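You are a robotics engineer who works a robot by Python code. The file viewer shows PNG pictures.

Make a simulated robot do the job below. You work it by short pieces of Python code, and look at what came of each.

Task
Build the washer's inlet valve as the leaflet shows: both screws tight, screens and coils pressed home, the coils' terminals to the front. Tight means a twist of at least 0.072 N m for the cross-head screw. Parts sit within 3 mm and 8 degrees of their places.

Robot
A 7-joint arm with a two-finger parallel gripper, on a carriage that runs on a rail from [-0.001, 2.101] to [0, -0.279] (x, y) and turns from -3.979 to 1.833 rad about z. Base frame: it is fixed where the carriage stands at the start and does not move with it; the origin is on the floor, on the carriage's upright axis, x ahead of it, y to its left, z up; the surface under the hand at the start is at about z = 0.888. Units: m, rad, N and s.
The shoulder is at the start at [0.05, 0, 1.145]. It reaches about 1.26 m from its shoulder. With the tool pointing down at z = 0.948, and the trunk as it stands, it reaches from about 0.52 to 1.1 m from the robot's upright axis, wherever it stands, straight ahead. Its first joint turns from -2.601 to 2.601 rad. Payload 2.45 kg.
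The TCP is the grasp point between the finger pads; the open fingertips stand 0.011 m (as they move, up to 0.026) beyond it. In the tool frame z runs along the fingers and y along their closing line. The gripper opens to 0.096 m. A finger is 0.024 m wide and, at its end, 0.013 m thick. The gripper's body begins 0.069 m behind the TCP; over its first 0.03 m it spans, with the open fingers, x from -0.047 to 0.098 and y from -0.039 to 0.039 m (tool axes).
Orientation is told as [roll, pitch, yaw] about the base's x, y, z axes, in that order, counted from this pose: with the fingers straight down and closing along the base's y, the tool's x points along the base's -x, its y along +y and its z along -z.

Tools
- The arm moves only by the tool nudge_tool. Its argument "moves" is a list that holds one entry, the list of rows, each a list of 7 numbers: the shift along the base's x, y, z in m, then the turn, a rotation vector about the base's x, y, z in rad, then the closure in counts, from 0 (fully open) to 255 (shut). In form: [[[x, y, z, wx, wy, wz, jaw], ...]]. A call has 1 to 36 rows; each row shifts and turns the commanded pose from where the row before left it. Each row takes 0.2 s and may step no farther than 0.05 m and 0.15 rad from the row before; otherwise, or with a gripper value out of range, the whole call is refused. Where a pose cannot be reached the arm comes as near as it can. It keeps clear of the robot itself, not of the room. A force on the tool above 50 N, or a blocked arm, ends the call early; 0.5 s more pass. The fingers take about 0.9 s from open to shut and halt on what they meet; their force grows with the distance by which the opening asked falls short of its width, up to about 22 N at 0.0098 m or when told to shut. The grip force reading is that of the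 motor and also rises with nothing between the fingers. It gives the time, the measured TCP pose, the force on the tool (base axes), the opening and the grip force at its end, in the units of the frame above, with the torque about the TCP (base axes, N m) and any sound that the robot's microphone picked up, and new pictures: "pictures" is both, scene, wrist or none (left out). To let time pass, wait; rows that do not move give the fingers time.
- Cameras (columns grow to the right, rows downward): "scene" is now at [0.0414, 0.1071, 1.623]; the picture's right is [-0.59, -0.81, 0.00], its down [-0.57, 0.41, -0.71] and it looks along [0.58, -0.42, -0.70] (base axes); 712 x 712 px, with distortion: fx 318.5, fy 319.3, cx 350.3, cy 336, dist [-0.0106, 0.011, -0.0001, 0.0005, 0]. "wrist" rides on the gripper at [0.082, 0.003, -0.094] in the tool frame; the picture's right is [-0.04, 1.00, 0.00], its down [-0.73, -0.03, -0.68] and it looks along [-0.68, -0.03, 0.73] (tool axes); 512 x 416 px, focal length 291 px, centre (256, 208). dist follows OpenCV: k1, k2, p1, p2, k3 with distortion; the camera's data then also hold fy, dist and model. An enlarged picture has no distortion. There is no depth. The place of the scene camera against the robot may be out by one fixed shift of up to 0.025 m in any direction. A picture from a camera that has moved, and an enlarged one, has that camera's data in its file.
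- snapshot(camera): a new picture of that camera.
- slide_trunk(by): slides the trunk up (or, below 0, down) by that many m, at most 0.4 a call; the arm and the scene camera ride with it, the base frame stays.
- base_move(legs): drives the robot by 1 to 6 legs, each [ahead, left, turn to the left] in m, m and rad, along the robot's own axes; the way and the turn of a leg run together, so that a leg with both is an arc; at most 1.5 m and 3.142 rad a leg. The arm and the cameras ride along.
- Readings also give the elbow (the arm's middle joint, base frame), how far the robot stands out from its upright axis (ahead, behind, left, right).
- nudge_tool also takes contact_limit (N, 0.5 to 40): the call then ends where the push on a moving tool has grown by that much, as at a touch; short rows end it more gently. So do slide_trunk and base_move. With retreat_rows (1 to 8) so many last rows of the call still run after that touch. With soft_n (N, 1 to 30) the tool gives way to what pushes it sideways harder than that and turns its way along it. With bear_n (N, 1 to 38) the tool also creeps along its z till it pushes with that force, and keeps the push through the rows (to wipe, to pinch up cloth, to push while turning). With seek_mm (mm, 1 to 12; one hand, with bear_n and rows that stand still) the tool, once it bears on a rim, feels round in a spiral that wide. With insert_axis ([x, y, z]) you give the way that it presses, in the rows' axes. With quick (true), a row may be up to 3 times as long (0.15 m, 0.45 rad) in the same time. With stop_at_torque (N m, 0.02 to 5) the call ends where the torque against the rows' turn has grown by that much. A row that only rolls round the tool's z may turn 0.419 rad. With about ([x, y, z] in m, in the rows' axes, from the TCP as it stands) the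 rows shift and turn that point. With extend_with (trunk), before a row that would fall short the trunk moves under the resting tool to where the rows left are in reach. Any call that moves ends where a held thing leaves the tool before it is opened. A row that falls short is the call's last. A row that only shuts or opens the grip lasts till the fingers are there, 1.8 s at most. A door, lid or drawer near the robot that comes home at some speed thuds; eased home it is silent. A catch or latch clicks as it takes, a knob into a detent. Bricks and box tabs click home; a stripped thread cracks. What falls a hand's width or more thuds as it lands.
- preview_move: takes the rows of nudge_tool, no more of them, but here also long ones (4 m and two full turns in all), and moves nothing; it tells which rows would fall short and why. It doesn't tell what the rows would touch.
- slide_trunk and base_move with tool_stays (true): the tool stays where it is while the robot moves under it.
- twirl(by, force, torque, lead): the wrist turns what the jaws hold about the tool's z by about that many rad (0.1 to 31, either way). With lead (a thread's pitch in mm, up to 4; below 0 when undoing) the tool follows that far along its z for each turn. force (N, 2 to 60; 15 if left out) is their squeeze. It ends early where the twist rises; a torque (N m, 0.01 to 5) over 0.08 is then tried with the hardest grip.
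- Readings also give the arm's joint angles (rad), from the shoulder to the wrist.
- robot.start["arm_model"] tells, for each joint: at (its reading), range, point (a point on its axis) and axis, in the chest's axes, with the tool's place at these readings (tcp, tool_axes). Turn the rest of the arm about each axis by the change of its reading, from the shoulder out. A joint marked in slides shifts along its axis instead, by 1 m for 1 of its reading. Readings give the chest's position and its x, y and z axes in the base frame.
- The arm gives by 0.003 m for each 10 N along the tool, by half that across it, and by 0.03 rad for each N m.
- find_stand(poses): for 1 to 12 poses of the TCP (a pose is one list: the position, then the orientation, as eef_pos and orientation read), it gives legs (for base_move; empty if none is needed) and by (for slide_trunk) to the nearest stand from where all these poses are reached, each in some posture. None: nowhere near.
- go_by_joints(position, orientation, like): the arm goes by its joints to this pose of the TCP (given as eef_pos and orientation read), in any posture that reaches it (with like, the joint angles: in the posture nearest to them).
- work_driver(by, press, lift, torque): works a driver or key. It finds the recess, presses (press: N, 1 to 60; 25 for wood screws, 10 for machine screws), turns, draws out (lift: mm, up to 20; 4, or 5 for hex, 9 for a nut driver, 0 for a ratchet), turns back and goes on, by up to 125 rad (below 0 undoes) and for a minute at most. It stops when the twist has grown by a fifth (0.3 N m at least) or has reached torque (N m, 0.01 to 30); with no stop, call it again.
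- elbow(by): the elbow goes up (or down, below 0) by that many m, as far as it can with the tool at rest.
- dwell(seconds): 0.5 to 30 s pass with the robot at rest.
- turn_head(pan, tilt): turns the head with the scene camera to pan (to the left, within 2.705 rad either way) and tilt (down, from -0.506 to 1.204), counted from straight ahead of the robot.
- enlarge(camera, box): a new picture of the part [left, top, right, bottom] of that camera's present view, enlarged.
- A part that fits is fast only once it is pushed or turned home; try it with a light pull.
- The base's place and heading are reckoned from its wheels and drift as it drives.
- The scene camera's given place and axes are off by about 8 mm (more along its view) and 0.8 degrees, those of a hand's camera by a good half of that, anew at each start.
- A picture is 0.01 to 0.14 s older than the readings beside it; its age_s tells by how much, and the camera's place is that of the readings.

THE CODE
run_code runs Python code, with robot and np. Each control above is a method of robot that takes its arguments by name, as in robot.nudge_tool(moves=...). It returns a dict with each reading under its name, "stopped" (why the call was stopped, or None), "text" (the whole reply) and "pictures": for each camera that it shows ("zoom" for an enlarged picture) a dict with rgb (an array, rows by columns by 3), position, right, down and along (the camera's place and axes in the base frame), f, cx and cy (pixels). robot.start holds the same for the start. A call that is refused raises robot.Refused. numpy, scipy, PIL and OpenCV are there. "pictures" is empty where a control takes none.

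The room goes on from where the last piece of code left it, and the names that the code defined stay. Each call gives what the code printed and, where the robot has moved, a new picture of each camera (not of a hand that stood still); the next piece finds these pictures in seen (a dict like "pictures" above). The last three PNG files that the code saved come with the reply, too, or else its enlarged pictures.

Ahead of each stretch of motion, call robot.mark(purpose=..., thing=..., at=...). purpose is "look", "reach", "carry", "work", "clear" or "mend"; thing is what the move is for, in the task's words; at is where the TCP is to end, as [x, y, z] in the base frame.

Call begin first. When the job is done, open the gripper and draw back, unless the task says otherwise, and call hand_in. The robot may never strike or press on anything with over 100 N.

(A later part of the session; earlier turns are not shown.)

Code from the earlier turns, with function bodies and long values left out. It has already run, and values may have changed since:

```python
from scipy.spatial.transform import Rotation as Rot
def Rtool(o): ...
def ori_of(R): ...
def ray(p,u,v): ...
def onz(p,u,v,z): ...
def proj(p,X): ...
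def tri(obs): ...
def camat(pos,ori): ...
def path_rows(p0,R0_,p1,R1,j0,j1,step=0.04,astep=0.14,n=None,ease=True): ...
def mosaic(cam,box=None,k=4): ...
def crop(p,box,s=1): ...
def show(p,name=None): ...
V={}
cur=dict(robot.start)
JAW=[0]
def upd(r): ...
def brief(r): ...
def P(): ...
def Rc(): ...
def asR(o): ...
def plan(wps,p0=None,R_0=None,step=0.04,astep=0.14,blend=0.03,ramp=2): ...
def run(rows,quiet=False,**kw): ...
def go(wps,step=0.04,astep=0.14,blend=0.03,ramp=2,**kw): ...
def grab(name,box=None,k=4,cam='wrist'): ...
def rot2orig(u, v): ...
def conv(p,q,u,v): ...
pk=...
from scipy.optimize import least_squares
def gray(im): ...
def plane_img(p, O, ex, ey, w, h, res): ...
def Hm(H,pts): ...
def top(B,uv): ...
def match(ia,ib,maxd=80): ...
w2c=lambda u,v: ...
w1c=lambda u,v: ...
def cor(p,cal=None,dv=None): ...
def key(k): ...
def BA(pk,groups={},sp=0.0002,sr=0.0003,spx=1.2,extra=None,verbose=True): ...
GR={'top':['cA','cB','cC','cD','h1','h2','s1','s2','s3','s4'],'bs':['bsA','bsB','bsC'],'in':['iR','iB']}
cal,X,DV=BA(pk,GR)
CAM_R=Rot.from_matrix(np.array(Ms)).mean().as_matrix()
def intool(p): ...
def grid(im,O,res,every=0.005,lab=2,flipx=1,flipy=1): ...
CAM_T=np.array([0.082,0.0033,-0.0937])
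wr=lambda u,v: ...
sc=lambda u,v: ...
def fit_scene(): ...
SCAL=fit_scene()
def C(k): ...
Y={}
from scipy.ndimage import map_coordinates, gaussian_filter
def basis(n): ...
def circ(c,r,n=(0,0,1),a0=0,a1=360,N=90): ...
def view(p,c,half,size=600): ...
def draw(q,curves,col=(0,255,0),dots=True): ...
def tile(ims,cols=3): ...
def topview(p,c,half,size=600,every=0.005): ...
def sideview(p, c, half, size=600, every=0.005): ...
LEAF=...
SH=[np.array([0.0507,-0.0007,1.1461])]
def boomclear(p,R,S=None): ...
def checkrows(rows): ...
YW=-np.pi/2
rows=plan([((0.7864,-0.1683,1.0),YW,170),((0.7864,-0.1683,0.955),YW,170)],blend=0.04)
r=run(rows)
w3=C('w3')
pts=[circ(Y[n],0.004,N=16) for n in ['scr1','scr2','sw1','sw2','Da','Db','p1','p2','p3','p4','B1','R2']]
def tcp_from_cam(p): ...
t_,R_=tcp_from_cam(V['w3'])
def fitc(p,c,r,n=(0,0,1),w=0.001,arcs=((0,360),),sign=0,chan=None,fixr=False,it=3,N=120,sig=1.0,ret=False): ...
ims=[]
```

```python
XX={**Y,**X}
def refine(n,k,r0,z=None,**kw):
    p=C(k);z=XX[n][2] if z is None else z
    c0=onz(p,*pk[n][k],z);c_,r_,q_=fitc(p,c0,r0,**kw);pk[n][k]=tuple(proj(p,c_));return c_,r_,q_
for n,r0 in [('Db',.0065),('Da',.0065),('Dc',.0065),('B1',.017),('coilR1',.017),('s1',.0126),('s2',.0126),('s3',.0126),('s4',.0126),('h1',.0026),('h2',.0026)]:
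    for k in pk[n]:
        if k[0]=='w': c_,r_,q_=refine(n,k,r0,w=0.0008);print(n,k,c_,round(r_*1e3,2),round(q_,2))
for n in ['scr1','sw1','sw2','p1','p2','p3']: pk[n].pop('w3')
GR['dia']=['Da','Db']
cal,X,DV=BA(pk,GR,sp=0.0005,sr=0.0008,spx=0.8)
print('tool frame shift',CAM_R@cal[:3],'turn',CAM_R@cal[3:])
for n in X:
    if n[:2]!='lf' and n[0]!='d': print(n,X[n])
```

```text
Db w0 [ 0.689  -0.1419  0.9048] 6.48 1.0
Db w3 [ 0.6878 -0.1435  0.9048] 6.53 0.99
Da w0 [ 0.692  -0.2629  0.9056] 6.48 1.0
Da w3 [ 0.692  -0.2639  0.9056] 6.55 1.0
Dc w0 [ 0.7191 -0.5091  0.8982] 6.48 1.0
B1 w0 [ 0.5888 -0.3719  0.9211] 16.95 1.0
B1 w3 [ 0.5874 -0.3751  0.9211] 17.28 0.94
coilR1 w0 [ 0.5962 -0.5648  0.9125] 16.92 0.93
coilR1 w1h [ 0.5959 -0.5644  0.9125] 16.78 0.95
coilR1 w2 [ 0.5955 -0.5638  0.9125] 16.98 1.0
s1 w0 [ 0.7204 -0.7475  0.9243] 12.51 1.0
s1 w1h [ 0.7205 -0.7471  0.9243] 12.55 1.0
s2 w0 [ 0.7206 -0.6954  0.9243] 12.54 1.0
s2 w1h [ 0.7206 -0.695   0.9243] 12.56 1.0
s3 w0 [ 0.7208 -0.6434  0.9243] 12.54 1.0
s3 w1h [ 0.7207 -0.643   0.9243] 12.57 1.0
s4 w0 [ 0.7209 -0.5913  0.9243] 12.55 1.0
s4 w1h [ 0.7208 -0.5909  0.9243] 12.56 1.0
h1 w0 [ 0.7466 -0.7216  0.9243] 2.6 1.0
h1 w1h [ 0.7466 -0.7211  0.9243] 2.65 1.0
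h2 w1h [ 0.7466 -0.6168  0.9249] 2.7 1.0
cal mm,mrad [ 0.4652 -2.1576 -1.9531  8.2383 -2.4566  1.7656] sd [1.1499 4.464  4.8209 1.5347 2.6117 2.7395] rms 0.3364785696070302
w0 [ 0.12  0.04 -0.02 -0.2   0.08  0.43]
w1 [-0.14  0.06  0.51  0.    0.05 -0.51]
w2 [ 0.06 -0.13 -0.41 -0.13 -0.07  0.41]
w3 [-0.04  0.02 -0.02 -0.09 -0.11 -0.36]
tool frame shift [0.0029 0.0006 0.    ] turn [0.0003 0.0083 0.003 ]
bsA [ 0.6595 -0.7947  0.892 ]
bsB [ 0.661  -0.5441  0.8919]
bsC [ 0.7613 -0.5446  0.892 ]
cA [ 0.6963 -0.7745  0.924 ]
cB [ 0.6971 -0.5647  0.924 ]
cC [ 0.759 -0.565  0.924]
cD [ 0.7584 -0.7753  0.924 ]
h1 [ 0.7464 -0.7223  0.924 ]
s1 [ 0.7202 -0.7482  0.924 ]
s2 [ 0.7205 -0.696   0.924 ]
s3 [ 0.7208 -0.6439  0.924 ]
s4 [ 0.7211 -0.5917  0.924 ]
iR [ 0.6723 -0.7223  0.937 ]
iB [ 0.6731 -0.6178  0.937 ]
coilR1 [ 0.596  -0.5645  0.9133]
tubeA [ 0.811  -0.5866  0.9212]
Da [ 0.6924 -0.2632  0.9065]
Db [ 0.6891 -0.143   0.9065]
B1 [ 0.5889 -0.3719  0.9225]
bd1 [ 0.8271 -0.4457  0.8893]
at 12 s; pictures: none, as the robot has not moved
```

```python
CAL=cal.copy();w3=C('w3');ZB=0.888
ims=[]
for uv in [(1001,931),(870,295)]:
    for zt in (0.9065,0.908):
        c_,r_,q_=fitc(w3,onz(w3,*uv,zt),0.0043,w=0.0006);print('top',c_,r_,q_)
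    c2,r2,q2=fitc(w3,[c_[0],c_[1],ZB+0.003],0.0105,w=0.002,arcs=((-20,20),(160,200),(230,310)));print('flange',c2,r2,q2)
    ims.append(draw(view(w3,c2+[0,0,0.006],0.02,700),[circ(c_,r_,N=24),circ(c2,r2,N=48),circ([c_[0],c_[1],ZB],0.0105,N=48)]))
show(tile(ims,2))
```

```text
top [ 0.7963 -0.2376  0.9065] 0.004572085418070162 0.9583333333333334
top [ 0.7963 -0.236   0.908 ] 0.004537952849498842 0.9583333333333334
flange [ 0.7966 -0.2355  0.891 ] 0.010517098161828968 0.4727272727272727
top [ 0.7825 -0.128   0.9065] 0.004213740874939991 0.9166666666666666
top [ 0.7826 -0.1275  0.908 ] 0.004169608356770365 0.925
flange [ 0.7826 -0.127   0.891 ] 0.010590673967235278 0.4727272727272727
at 12 s; pictures: v025.png
```

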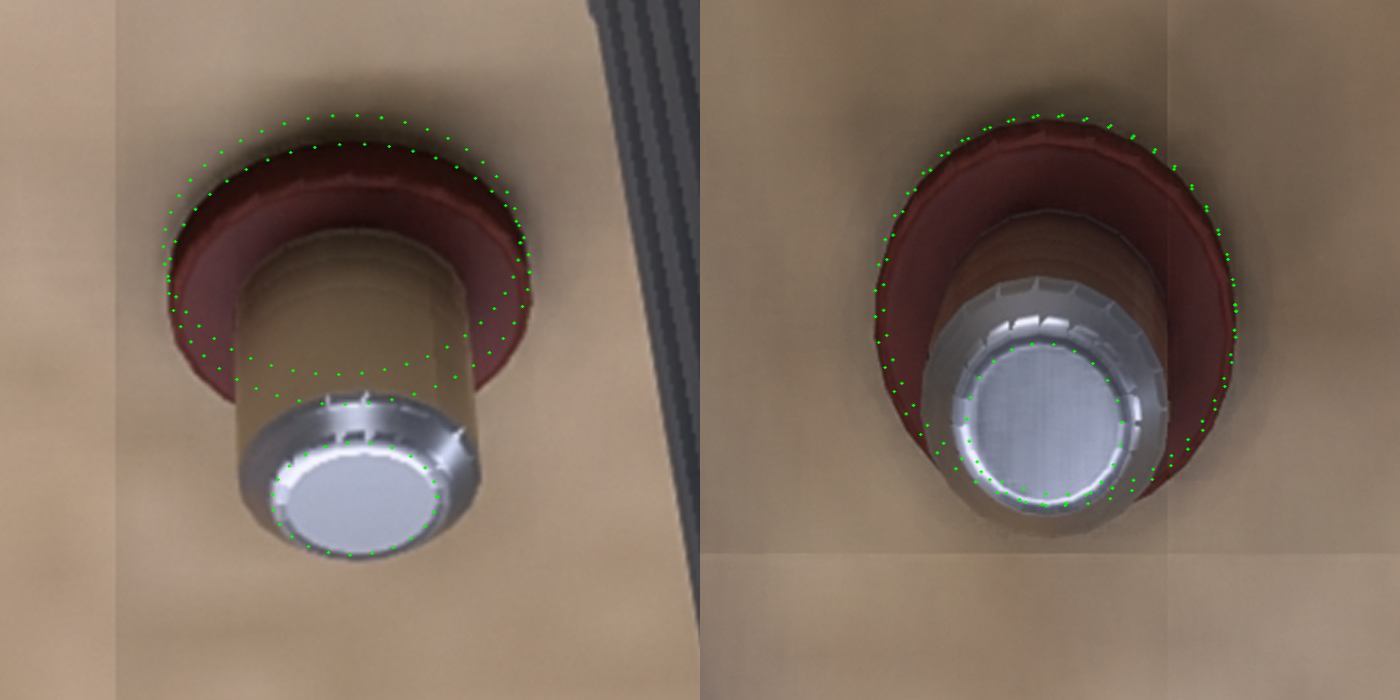

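```python
LOG=[]
def upd(r):
    for k in ('eef_pos','orientation','force','opening','finger_force','joint angles','wrist_torque','time_s'):
        if k in r: cur[k]=r[k]
    p=r['pictures'].get('wrist') if r.get('pictures') else None
    if p is None: p=robot.snapshot(camera='wrist')['pictures']['wrist']
    cur['cp'],cur['cR']=tcp_from_cam(p);LOG.append((np.array(cur['eef_pos']),cur['cp'],np.array(cur['orientation']),ori_of(cur['cR'])))
    return r
def P(): return cur['cp'].copy()
def Rc(): return cur['cR'].copy()
def brief(r):
    print('t',r.get('time_s'),'pos',r.get('eef_pos'),'cam-pos',P(),'ori',ori_of(Rc()),'F',r.get('force'),'T',r.get('wrist_torque'),'open',r.get('opening'),'grip',r.get('finger_force'),'stopped',r.get('stopped'))
    known=('time_s','eef_pos','orientation','force:','wrist_torque','opening','finger_force','joint angles','elbow','trunk travel','robot x','stands out','chest','head pan','joints allow')
    ex=[l for l in r['text'].split('\n') if not l.startswith(known)]
    if ex: print('  ',' | '.join(ex))
def grab(name,box=None,k=4,cam='wrist'):
    V[name]=mosaic(cam,box,k);V[name]['tcp']=(P(),ori_of(Rc()));return V[name]
def jaw(w): return int(round(255*(1-w/0.096)))
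def look(name,pts,margin=0.02,k=4):
    """sharp mosaic of the wrist view around world points"""
    p=cor(camat(P(),ori_of(Rc())));pts=np.atleast_2d(pts)
    uv=np.atleast_2d(proj(p,pts));m=margin*291/((pts-p['position'])@p['along'])
    b=[max(0,int((uv[:,0]-m).min())),max(0,int((uv[:,1]-m).min())),min(512,int((uv[:,0]+m).max())+1),min(416,int((uv[:,1]+m).max())+1)]
    grab(name,b,k);return C(name)
upd(dict(r,pictures={}))
robot.mark(purpose='reach',thing='screen',at=[0.7965,-0.2384,0.922])
r=go([((0.7965,-0.2384,0.946),YW,jaw(0.026))])
p=look('w4',[[0.7965,-0.2384,0.897]],0.03,4)
c_,r_,q_=fitc(p,[0.7965,-0.2384,0.906],0.0043,w=0.001);print('top',c_,r_,q_)
c2,r2,q2=fitc(p,[c_[0],c_[1],ZB],0.0105,w=0.0015,arcs=((10,170),));print('flange',c2,r2,q2)
show(draw(view(p,c2+[0,0,0.006],0.03,900),[circ(c_,r_,N=24),circ(c2,r2,N=48)]))
```

```text
t 13.3 pos [0.7938, -0.2378, 0.9466] cam-pos [ 0.7946 -0.2376  0.9475] ori [ 0.0031 -0.0009 -1.5669] F [0.4, -0.8, 0.2] T [0.02, 0.03, 0.01] open 0.0259 grip 0.1 stopped None
top [ 0.7968 -0.2385  0.906 ] 0.0035728065457336306 0.5666666666666667
flange [ 0.7968 -0.2368  0.888 ] 0.009253046937419733 0.3888888888888889
at 13 s; pictures: scene, wrist, v026.png
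```

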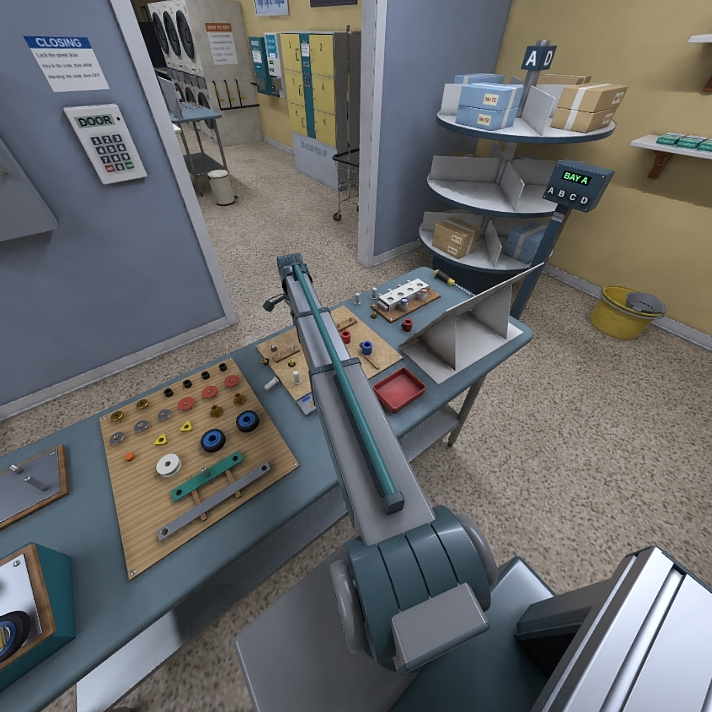

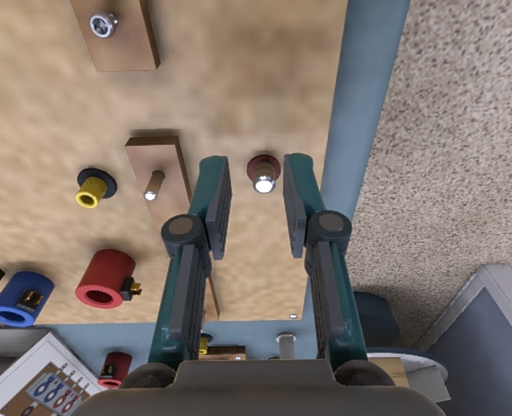

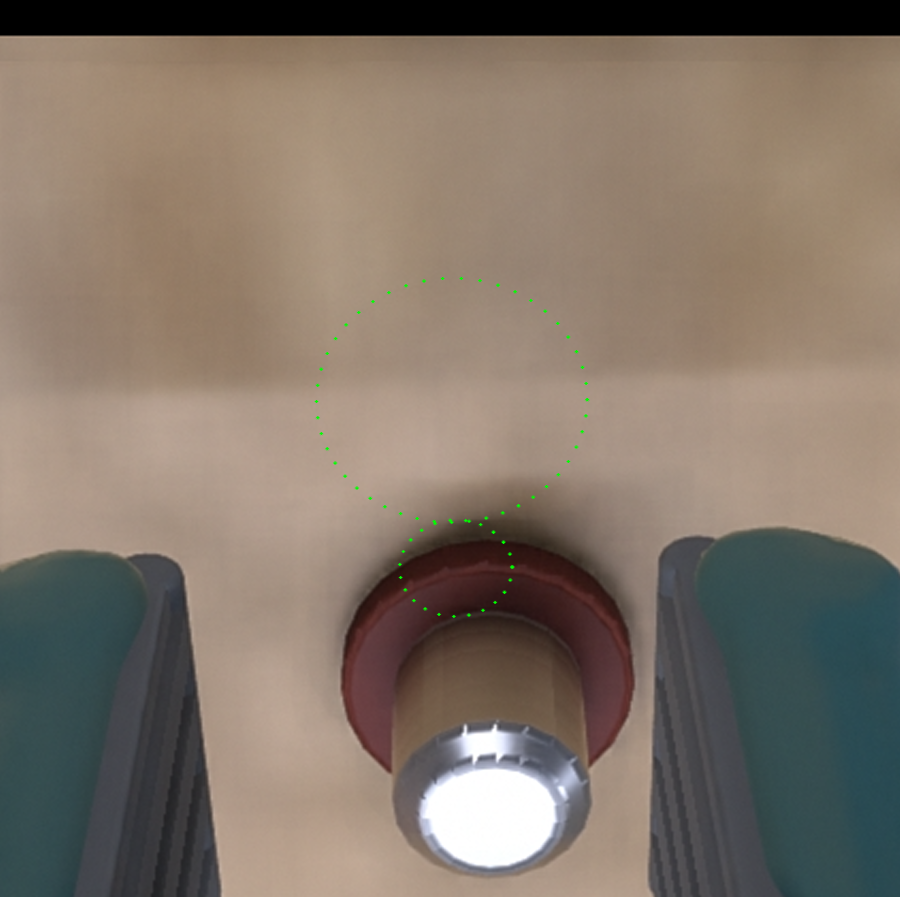

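```python
grab('w4',[0,0,380,400],4);p=C('w4');w3=C('w3')
c0=onz(p,263*4+2,185*4,0.906)
c_,r_,q_=fitc(p,c0,0.0043,w=0.001);print('top',c_,r_,q_)
c2,r2,q2=fitc(p,[c_[0],c_[1],ZB],0.0105,w=0.0015,arcs=((10,170),));print('flange',c2,r2,q2)
for n,r0 in [('Da',0.0065),('B1',0.017),('sw1',0.0029)]:
    c0=X[n] if n in X else onz(w3,588,655,0.9075)
    a=fitc(w3,c0,r0,w=0.001);b=fitc(p,a[0],a[1],w=0.0012);print(n,a,b,(b[0]-a[0])*1e3)
show(draw(p,[circ(c_,r_,N=24),circ(c2,r2,N=48),circ(X['Da'],0.0065,N=24),circ(X['B1'],0.017,N=24),circ(X['coilR1'],0.017,N=24),X['bd1']]))
```

```text
top [ 0.7984 -0.2585  0.906 ] 0.0046853290228152135 0.8833333333333333
flange [ 0.7987 -0.2583  0.888 ] 0.01070594178282147 1.0
Da (array([ 0.6925, -0.2633,  0.9065]), np.float64(0.006517757599824469), 0.975) (array([ 0.6925, -0.2633,  0.9065]), np.float64(0.005659330415687367), 0.3416666666666667) [0.0356 0.0242 0.    ]
B1 (array([ 0.589 , -0.3723,  0.9225]), np.float64(0.017184609804225797), 0.825) (array([ 0.5893, -0.3716,  0.9225]), np.float64(0.01639763550699591), 0.4083333333333333) [0.3225 0.6396 0.    ]
sw1 (array([ 0.7371, -0.1752,  0.9075]), np.float64(0.00283335971144224), 0.925) (array([ 0.736 , -0.1747,  0.9075]), np.float64(0.0032084024197354915), 0.5) [-1.0355  0.4892  0.    ]
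at 13 s; pictures: v027.png
```

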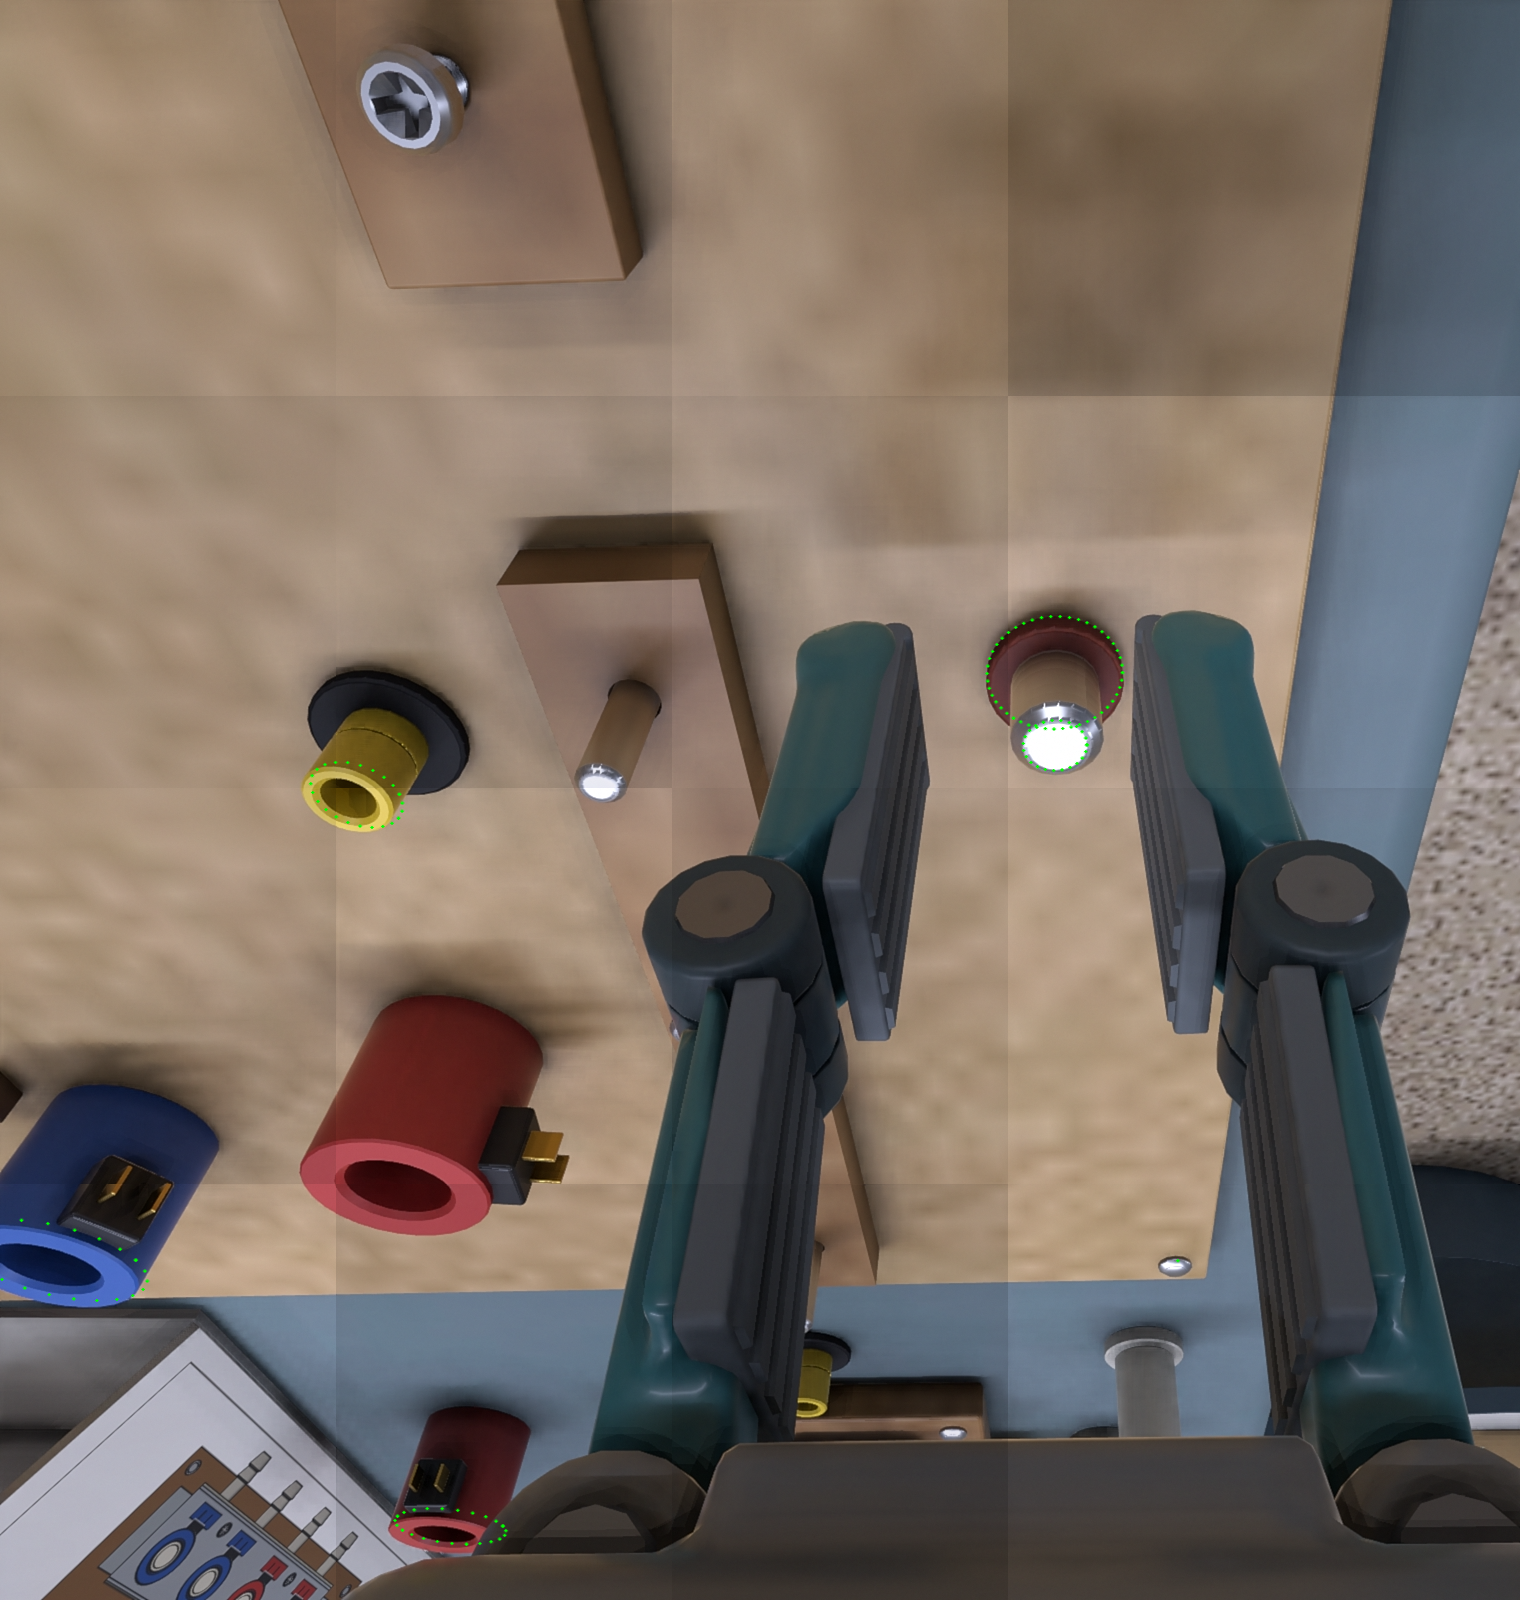

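```python
def hough(p,c,r,n=(0,0,1),rng=0.003,arcs=((0,360),),sign=0,chan=None,res=0.0001):
    a,b,nn=basis(n);half=r+rng+0.001;N=int(2*half/res)+1;O=np.array(c)-a*half-b*half
    im,_=plane_img(p,O,a,b,N,N,res);im=im.astype(np.float32)
    if chan is not None: im=(im@np.array(chan,np.float32))[...,None]
    elif sign: im=im.mean(2,keepdims=True)
    gx=gaussian_filter(im,(1.5,1.5,0),order=(0,1,0));gy=gaussian_filter(im,(1.5,1.5,0),order=(1,0,0))
    m=int(rng/res);acc=np.zeros((2*m+1,2*m+1));c0=int(round(half/res))
    for t in np.radians(np.concatenate([np.arange(a0,a1,4) for a0,a1 in arcs])):
        i=c0+int(round(r*np.sin(t)/res));j=c0+int(round(r*np.cos(t)/res));sl=(slice(i-m,i+m+1),slice(j-m,j+m+1))
        g=gx[sl]*np.cos(t)+gy[sl]*np.sin(t);g=np.linalg.norm(g,axis=2) if not sign else np.maximum(sign*g[...,0],0)
        acc+=np.sqrt(g)
    i,j=np.unravel_index(acc.argmax(),acc.shape);return np.array(c)+a*(j-m)*res+b*(i-m)*res
def findc(p,c,r,rng=0.003,w=0.0005,**kw):
    k2={k:v for k,v in kw.items() if k in('n','arcs','sign','chan')}
    return fitc(p,hough(p,c,r,rng=rng,**k2),r,w=w,**kw)
RAD={'Da':.0065,'Db':.0065,'Dc':.0065,'B1':.017,'B2':.017,'R2':.017,'coilR1':.017}
XX={**Y,**X}
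for n,k in [('Da','w4'),('B1','w4'),('R2','w4'),('R2','w0'),('B2','w0')]:
    c0=XX[n].copy()
    if n in('R2','B2'): c0[2]=0.9225
    a=findc(C(k),c0,RAD[n]);pk[n][k]=tuple(proj(C(k),a[0]));print(n,k,a)
pk['bd1']['w4']=(1175,1266);pk['bdc1']['w3']=(1136,1350);pk['bdc1']['w4']=(1205,1278)
pk['sw1']['w3']=tuple(proj(w3,fitc(w3,onz(w3,588,655,0.9075),0.0029,w=0.0005)[0]));pk['sw1']['w4']=tuple(proj(p,fitc(p,onz(p,404,104,0.9075),0.0029,w=0.0005)[0]));pk['sw1'].pop('w0');
pk['stc']={'w3':(548,721),'w4':(388,288)}
pk['stc2']={'w4':(498,585),'w0':wr(552,738)};pk.pop('stc2')
GR['coil']=['B1','R2']
cal,X,DV=BA(pk,GR,sp=0.0008,sr=0.0012,spx=0.8)
CAL=cal.copy();print('tool frame shift',CAM_R@cal[:3],'turn',CAM_R@cal[3:])
def C(k): return cor(V[k],SCAL) if k[0]=='s' else cor(V[k],CAL,DV.get(key(k)))
def tcp_of(p):
    """TCP pose that goes with a corrected wrist camera"""
    t=intool(p);Mt=np.c_[t['right'],t['down'],t['along']];R=np.c_[p['right'],p['down'],p['along']]@Mt.T
    return p['position']-R@t['position'],R
for k in ['w0','w1','w2','w3','w4']:
    t_,R_=tcp_of(C(k));print(k,t_,ori_of(R_))
p=C('w4')
c2,r2,q2=findc(p,[0.7987,-0.2583,ZB],0.0105,arcs=((10,170),));print('flange',c2,r2,q2)
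for n in ['Da','Db','B1','R2','sw1','stc','bdc1','s1','s4','iR','iB']: print(n,X[n])
```

```text
Da w4 (array([ 0.6906, -0.2641,  0.9065]), np.float64(0.006555351865063023), 1.0)
B1 w4 (array([ 0.5856, -0.3741,  0.9225]), np.float64(0.017276863099128372), 0.75)
R2 w4 (array([ 0.6706, -0.3473,  0.9225]), np.float64(0.01718618935651212), 0.975)
R2 w0 (array([ 0.6728, -0.3454,  0.9225]), np.float64(0.016916841484188278), 1.0)
B2 w0 (array([ 0.5933, -0.2223,  0.9225]), np.float64(0.01692304422326875), 1.0)
cal mm,mrad [ 0.4903 -1.9717 -1.7056  8.7347 -2.391   1.2618] sd [1.4457 4.4136 4.7639 1.6667 3.3996 3.5704] rms 0.34541070285557807
w0 [ 0.02  0.13  0.15 -0.24 -0.11  0.44]
w1 [-0.11  0.22  0.78  0.07 -0.17 -0.53]
w2 [ 0.18 -0.03 -0.33 -0.04 -0.05  0.46]
w3 [-0.51 -0.13  0.2  -0.5  -0.26 -0.89]
w4 [ 0.38 -0.19 -0.91  0.65  0.25  0.33]
tool frame shift [0.0026 0.0006 0.0001] turn [0.0005 0.0088 0.0026]
w0 [ 0.5513 -0.4064  1.2273] [ 0.0008 -0.0002  0.0001]
w1 [ 0.6201 -0.5598  1.2598] [-0.0014  0.0003 -1.4999]
w2 [ 0.6113 -0.7004  1.3396] [-0.0004  0.0019 -2.9478]
w3 [ 0.7885 -0.1681  0.9561] [ 0.0031 -0.0045 -1.5748]
w4 [ 0.795  -0.2377  0.9465] [ 0.0028 -0.0003 -1.5666]
flange [ 0.7991 -0.2579  0.888 ] 0.010626372982570272 1.0
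Da [ 0.6921 -0.2633  0.9069]
Db [ 0.6888 -0.1433  0.9069]
B1 [ 0.5888 -0.3718  0.9229]
R2 [ 0.6727 -0.3453  0.9229]
sw1 [ 0.7373 -0.1744  0.9095]
stc [ 0.7232 -0.1942  0.8979]
bdc1 [ 0.8354 -0.4541  0.8889]
s1 [ 0.7203 -0.7479  0.9244]
s4 [ 0.7211 -0.5916  0.9244]
iR [ 0.6724 -0.722   0.9374]
iB [ 0.6732 -0.6176  0.9374]
at 13 s; pictures: none, as the robot has not moved
```

```python
EST={'p':tcp_of(C('w4'))[0],'R':Rtool([0.002,-0.001,-1.568])}
def P(): return EST['p'].copy()
def Rc(): return EST['R'].copy()
def measured():
    return (cur['cp']+np.array(cur['eef_pos']))/2,Rot.from_matrix(np.array([cur['cR'],Rtool(cur['orientation'])])).mean().as_matrix()
def resync(): EST['p'],EST['R']=measured()
def brief(r):
    mp,mR=measured()
    print('t',r.get('time_s'),'cmd',P(),'meas-cmd mm',((mp-P())*1e3).round(1),'mrad',(Rot.from_matrix(mR@Rc().T).as_rotvec()*1e3).round(1),'F',r.get('force'),'T',r.get('wrist_torque'),'open',r.get('opening'),'grip',r.get('finger_force'),'stopped',r.get('stopped'))
    known=('time_s','eef_pos','orientation','force:','wrist_torque','opening','finger_force','joint angles','elbow','trunk travel','robot x','stands out','chest','head pan','joints allow')
    ex=[l for l in r['text'].split('\n') if not l.startswith(known)]
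    if ex: print('  ',' | '.join(ex))
def run(rows,quiet=False,**kw):
    for i in range(0,len(rows),36):
        part=rows[i:i+36];r=upd(robot.nudge_tool(moves=[part],**kw));JAW[0]=part[-1][6]
        for x in part: EST['p']=EST['p']+x[:3];EST['R']=Rot.from_rotvec(x[3:6]).as_matrix()@EST['R']
        if r['stopped'] or 'bear_n' in kw or 'soft_n' in kw: resync()
        if r['stopped']: break
    if not quiet: brief(r)
    return r
def grip(j,n=1,**kw): return run([[0,0,0,0,0,0,j]]*n,**kw)
def look(name,pts,margin=0.02,k=4):
    p=cor(camat(cur['cp'],ori_of(cur['cR'])));pts=np.atleast_2d(pts)
    uv=np.atleast_2d(proj(p,pts));m=margin*291/((pts-p['position'])@p['along'])
    b=[max(0,int((uv[:,0]-m).min())),max(0,int((uv[:,1]-m).min())),min(512,int((uv[:,0]+m).max())+1),min(416,int((uv[:,1]+m).max())+1)]
    grab(name,b,k);return C(name)
def at(p,pos,R):
    """the same picture, with the camera put where a given TCP pose says"""
    t=intool(p);q=dict(p);q.update(position=pos+R@t['position'],right=R@t['right'],down=R@t['down'],along=R@t['along']);return q
robot.mark(purpose='reach',thing='screen',at=[0.7991,-0.2579,0.9225])
r=go([((0.7991,-0.2579,0.943),YW,None),((0.7991,-0.2579,0.9225),YW,None)],step=0.012,blend=0.008,ramp=1)
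p=look('w5',[[0.7991,-0.2579,0.897]],0.028,5)
p=at(p,P(),measured()[1])
c_,r_,q_=findc(p,[0.7991,-0.2579,0.9065],0.0045);print('top',c_,r_,q_)
c2,r2,q2=findc(p,[0.7991,-0.2579,0.8885],0.0106,arcs=((30,150),),fixr=True);print('flange',c2,r2,q2)
show(draw(view(p,c2+[0,0,0.008],0.026,900),[circ(c_,r_,N=24),circ(c2,r2,N=48)]))
```

```text
t 14.7 cmd [ 0.7991 -0.2579  0.9225] meas-cmd mm [-0.2 -1.   0.5] mrad [ 4.8  5.2 -4.1] F [1.0, 1.2, -0.9] T [-0.01, 0.01, 0.0] open 0.0259 grip 0.0 stopped None
top [ 0.7993 -0.2561  0.9065] 0.004246344522954948 0.9583333333333334
flange [ 0.7991 -0.2583  0.8885] 0.0106 1.0
at 15 s; pictures: scene, wrist, v028.png
```

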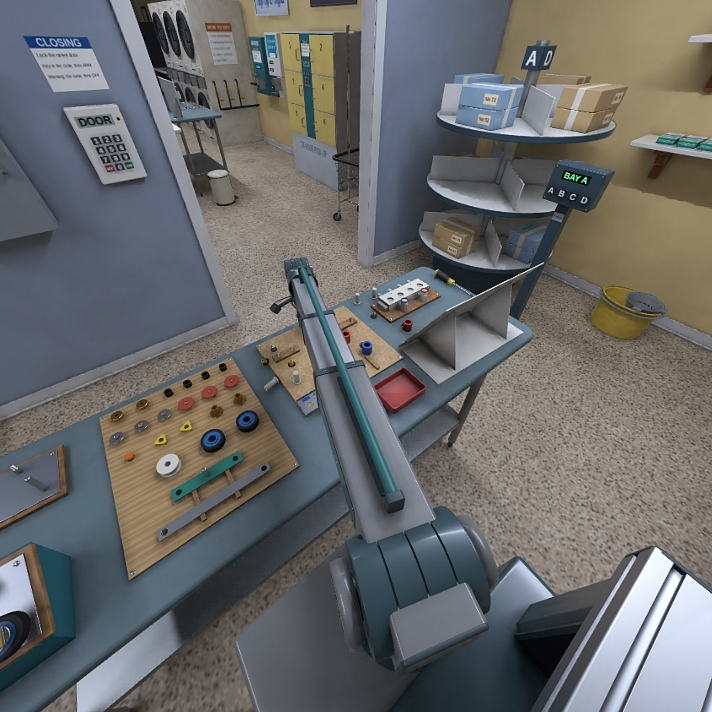

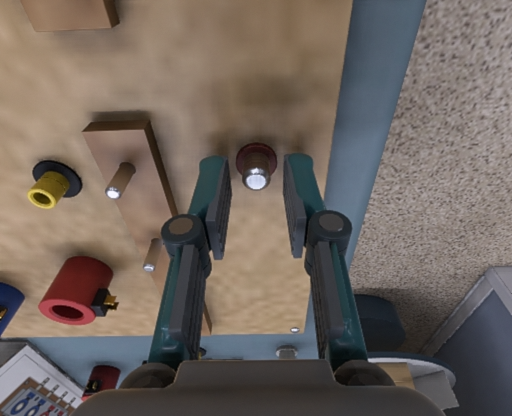

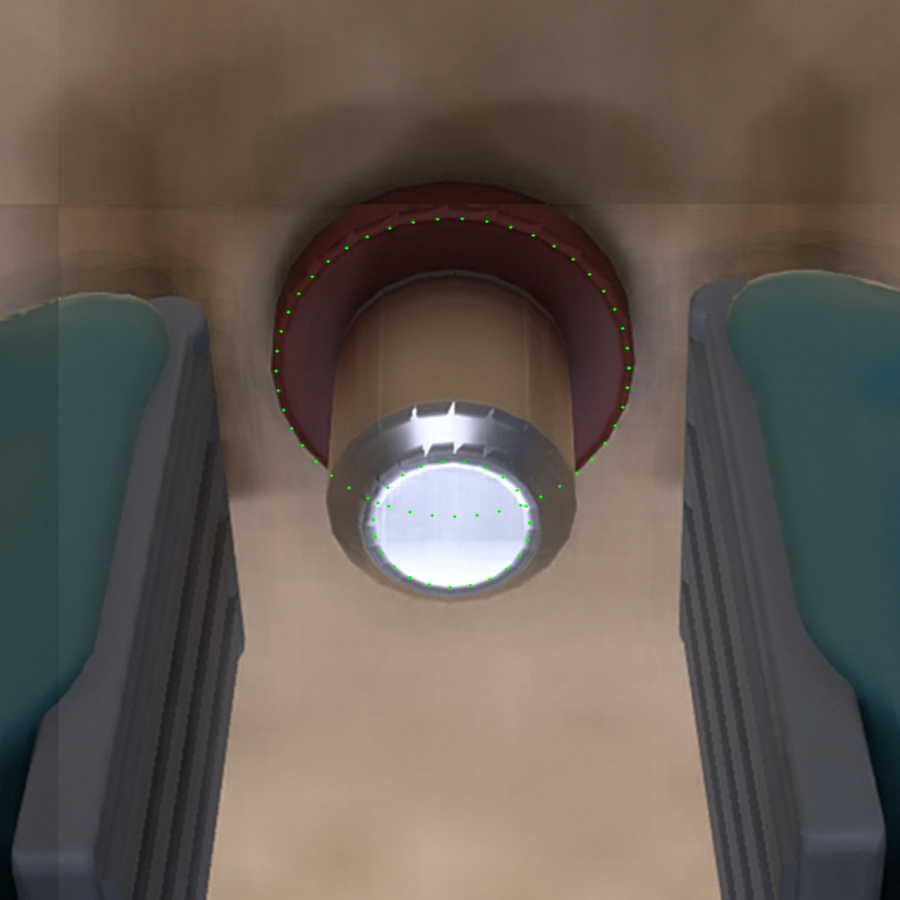

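```python
r=grip(255)
p=look('w6',[[0.7991,-0.2579,0.897]],0.022,5);pt=intool(p)
tgt=np.array([X['iR'][0],X['iR'][1]-0.0015,0.990])
robot.mark(purpose='carry',thing='screen',at=[tgt[0],tgt[1],0.967])
rows=plan([((0.7991,-0.2579,0.985),YW,None),((tgt[0],tgt[1]+0.04,1.005),YW,None),(tgt,YW,None)],blend=0.04)
print(len(rows),checkrows(rows),boomclear([tgt[0],tgt[1],0.965],asR(YW)))
r=run(rows)
grab('w7',[100,0,512,330],4)
show(tile([crop(V['w7'],[300,300,1000,1000]),view(intool(V['w6']),[0,0,0.028],0.025,700)],2))
```

```text
t 15.5 cmd [ 0.7991 -0.2579  0.9225] meas-cmd mm [-0.3 -1.   0.5] mrad [ 4.8  5.1 -4.1] F [0.0, -0.1, -0.3] T [0.0, -0.01, 0.03] open 0.0138 grip 21.9 stopped None
   mean force: [-0.3, 0.16, -0.29]
16 (np.float64(0.014795163980170454), np.float64(0.9545142747559888)) (0.0029232196399616647, np.float64(0.9547421121501615))
t 19.2 cmd [ 0.6724 -0.7235  0.99  ] meas-cmd mm [-0.7 -1.9  0.4] mrad [ 5.5  5.5 -4.9] F [-0.6, -0.6, -0.1] T [-0.02, 0.0, 0.05] open 0.0138 grip 22.0 stopped None
at 19 s; pictures: scene, wrist, v029.png
```

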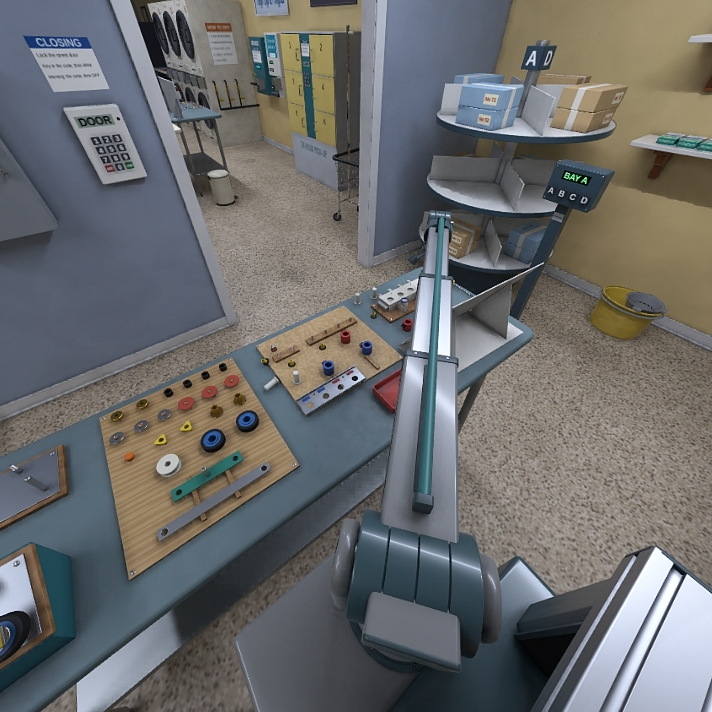

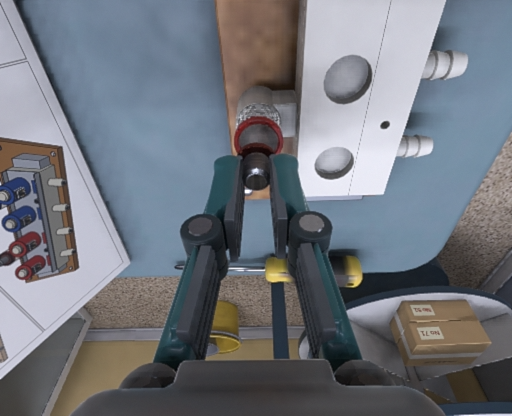

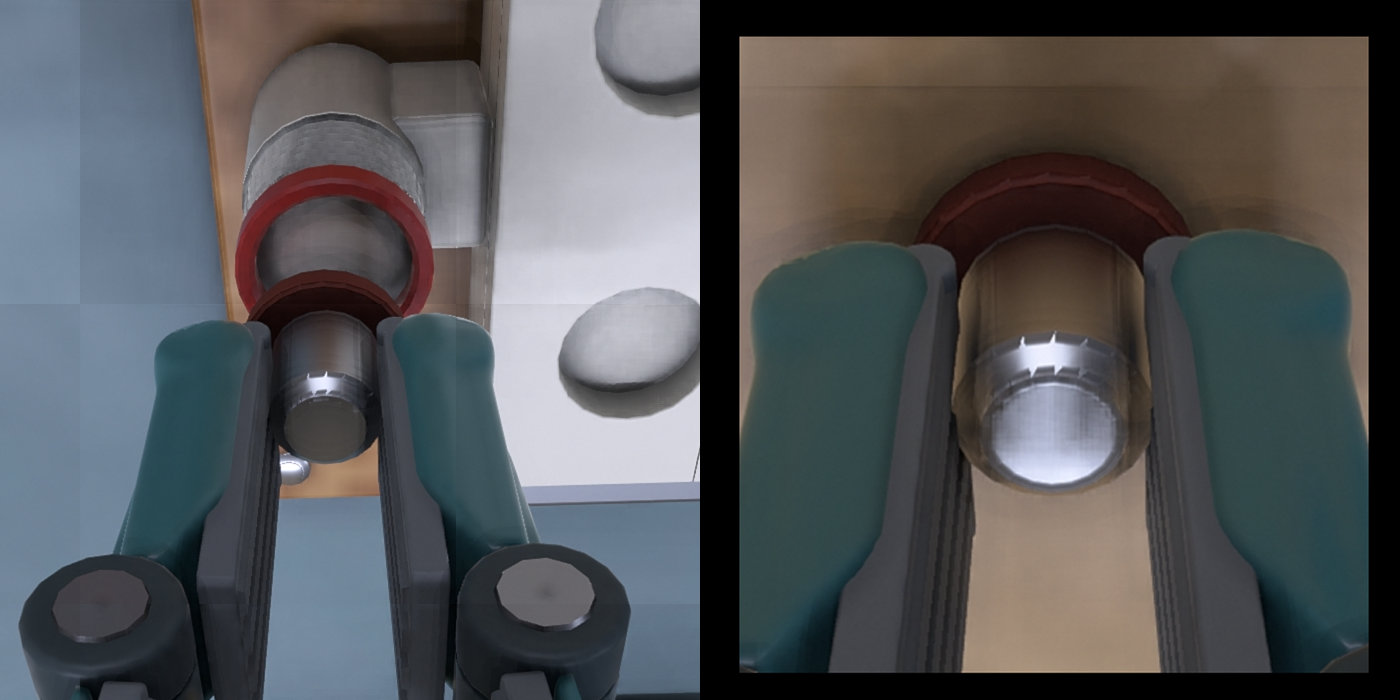

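```python
VC=np.array([0.7207,-0.6697,0.9244]);VY=-0.003
def vp(x,y,z=0.): return VC+Rot.from_rotvec([0,0,VY]).apply([x,y,z])
SEAT=[vp(0,y) for y in(-0.078,-0.026,0.026,0.078)];HOLE=[vp(0.026,y) for y in(-0.052,0.052)];INL=[vp(-0.048,y,0.013) for y in(-0.052,0.052)]
def edges(p,c,r,**kw):
    c_,r_,q_,E=findc(p,c,r,ret=True,**kw);ok=np.abs(np.linalg.norm(E-c_,axis=1)-r_)<0.00015
    return c_,r_,q_,np.atleast_2d(proj(p,E[ok]))
def rays(p,uv):
    return np.array(p['along'])+np.outer((uv[:,0]-p['cx'])/p['f'],p['right'])+np.outer((uv[:,1]-p['cy'])/p['f'],p['down'])
def moved(p,d):
    q=dict(p);Rm=Rot.from_rotvec(d[3:]).as_matrix();q.update(position=p['position']+d[:3],right=Rm@p['right'],down=Rm@p['down'],along=Rm@p['along']);return q
def pnp(p,feats,pts=(),sp=0.0015,sr=0.0015,verbose=True):
    """feats: (centre, radius, kwargs) of level circles with known places; pts: (point,u,v)"""
    obs=[]
    for c,r,kw in feats:
        c_,r_,q_,uv=edges(p,c,r,**kw)
        if q_>0.55: obs.append((c,r,uv))
        elif verbose: print('  skipped',c,round(q_,2))
    def res(x):
        q=moved(p,x[:6]*1e-3);out=[x[:3]*1e-3/sp,x[3:6]*1e-3/sr]
        for i,(c,r,uv) in enumerate(obs):
            d=rays(q,uv);E=q['position']+d*((c[2]-q['position'][2])/d[:,2])[:,None]
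            out.append((np.linalg.norm(E-c,axis=1)-r-x[6+i]*1e-3)/0.00004/np.sqrt(len(uv)/4));out.append([x[6+i]/0.04])
        for Xp,u,v in pts: out.append((proj(q,Xp)-(u,v))/0.8)
        return np.concatenate(out)
    s=least_squares(res,np.zeros(6+len(obs)),loss='soft_l1');q=moved(p,s.x[:6]*1e-3)
    if verbose: print('  pnp',s.x.round(2),'sd',np.sqrt(np.diag(np.linalg.inv(s.jac.T@s.jac))[:6]).round(2),'cost',round(s.cost,1))
    return q
def now(p): return at(p,*measured())
p=now(V['w7'])
for c0,r0 in [(SEAT[0],0.01255),(SEAT[1],0.01255),(HOLE[0],0.0026)]: print(findc(p,c0,r0),c0)
p=pnp(p,[(SEAT[0],0.01255,{}),(SEAT[1],0.01255,{}),(HOLE[0],0.0026,{})])
t_,R_=tcp_of(p);print(t_,ori_of(R_))
show(tile([topview(p,INL[0],0.018,800),topview(p,[t_[0],t_[1],t_[2]-0.034],0.018,800)],2))
```

```text
(array([ 0.7209, -0.7485,  0.9244]), np.float64(0.012577546982772957), 1.0) [ 0.7205 -0.7477  0.9244]
(array([ 0.7213, -0.6964,  0.9244]), np.float64(0.01259686390830509), 1.0) [ 0.7206 -0.6957  0.9244]
(array([ 0.7472, -0.7226,  0.9244]), np.float64(0.0026679194533285435), 1.0) [ 0.7465 -0.7218  0.9244]
  pnp [-0.87  0.53 -0.59 -1.1  -0.65  4.06 -0.    0.01  0.05] sd [0.24 0.24 0.27 1.59 1.35 0.8 ] cost 9.5
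[ 0.6713 -0.7249  0.9899] [-0.0048  0.0044 -1.5717]
at 19 s; pictures: v030.png
```

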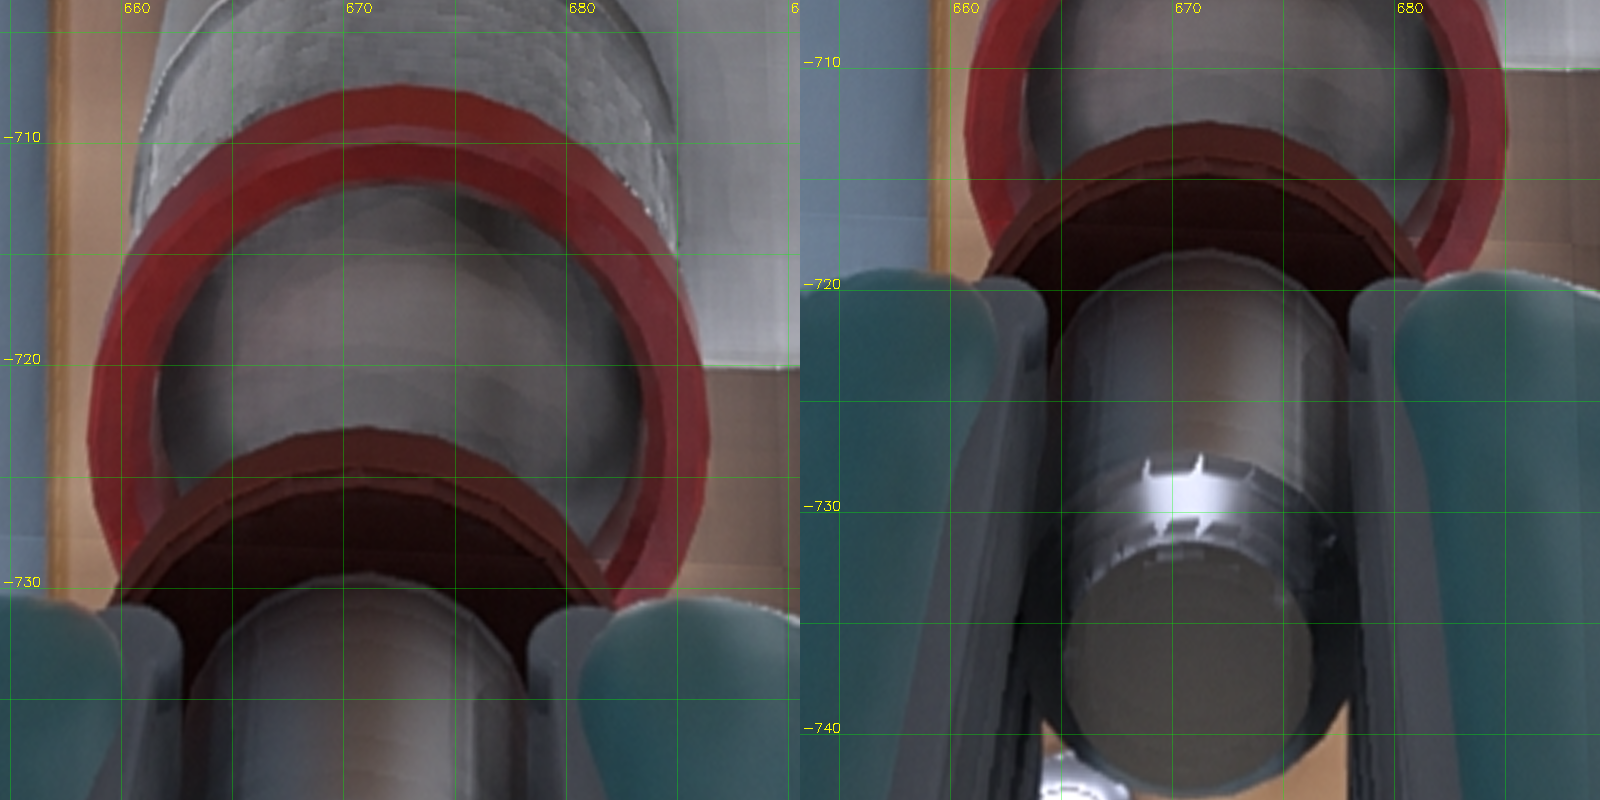

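```python
c2,r2,q2=findc(p,[0.6715,-0.7229,t_[2]-0.034],0.01055,arcs=((40,140),),fixr=True,rng=0.0008);print(c2,r2,q2,R_.T@(c2-t_))
d=INL[0]-c2;print(d)
def rel(wps,**kw):
    p0=P();return go([(p0+np.array(w[0]),None,w[1] if len(w)>1 else None) for w in wps],**kw)
robot.mark(purpose='work',thing='screen',at=[INL[0][0],INL[0][1]-0.0018,0.966])
r=rel([([d[0],d[1],d[2]+0.010],),([d[0],d[1],d[2]-0.008],)],step=0.004,blend=0.003,ramp=0,contact_limit=5)
print(measured()[0])
grab('w8',[180,40,400,230],4);show(V['w8'])
```

```text
[ 0.6714 -0.723   0.9559] 0.01055 0.9705882352941176 [0.0018 0.0003 0.034 ]
[ 0.0011  0.0014 -0.0185]
t 21.2 cmd [ 0.6726 -0.7238  0.9695] meas-cmd mm [0. 0. 0.] mrad [0. 0. 0.] F [0.6, -0.5, 0.4] T [-0.03, 0.0, 0.04] open 0.0138 grip 22.2 stopped stopped in row 7: the force on the tool changed by as much as was asked; the commanded pose now lies on the row's line, as far along as the tool got
   heard: snap | stopped in row 7: the force on the tool changed by as much as was asked; the commanded pose now lies on the row's line, as far along as the tool got
[ 0.6726 -0.7238  0.9695]
at 21 s; pictures: scene, wrist, v031.png
```

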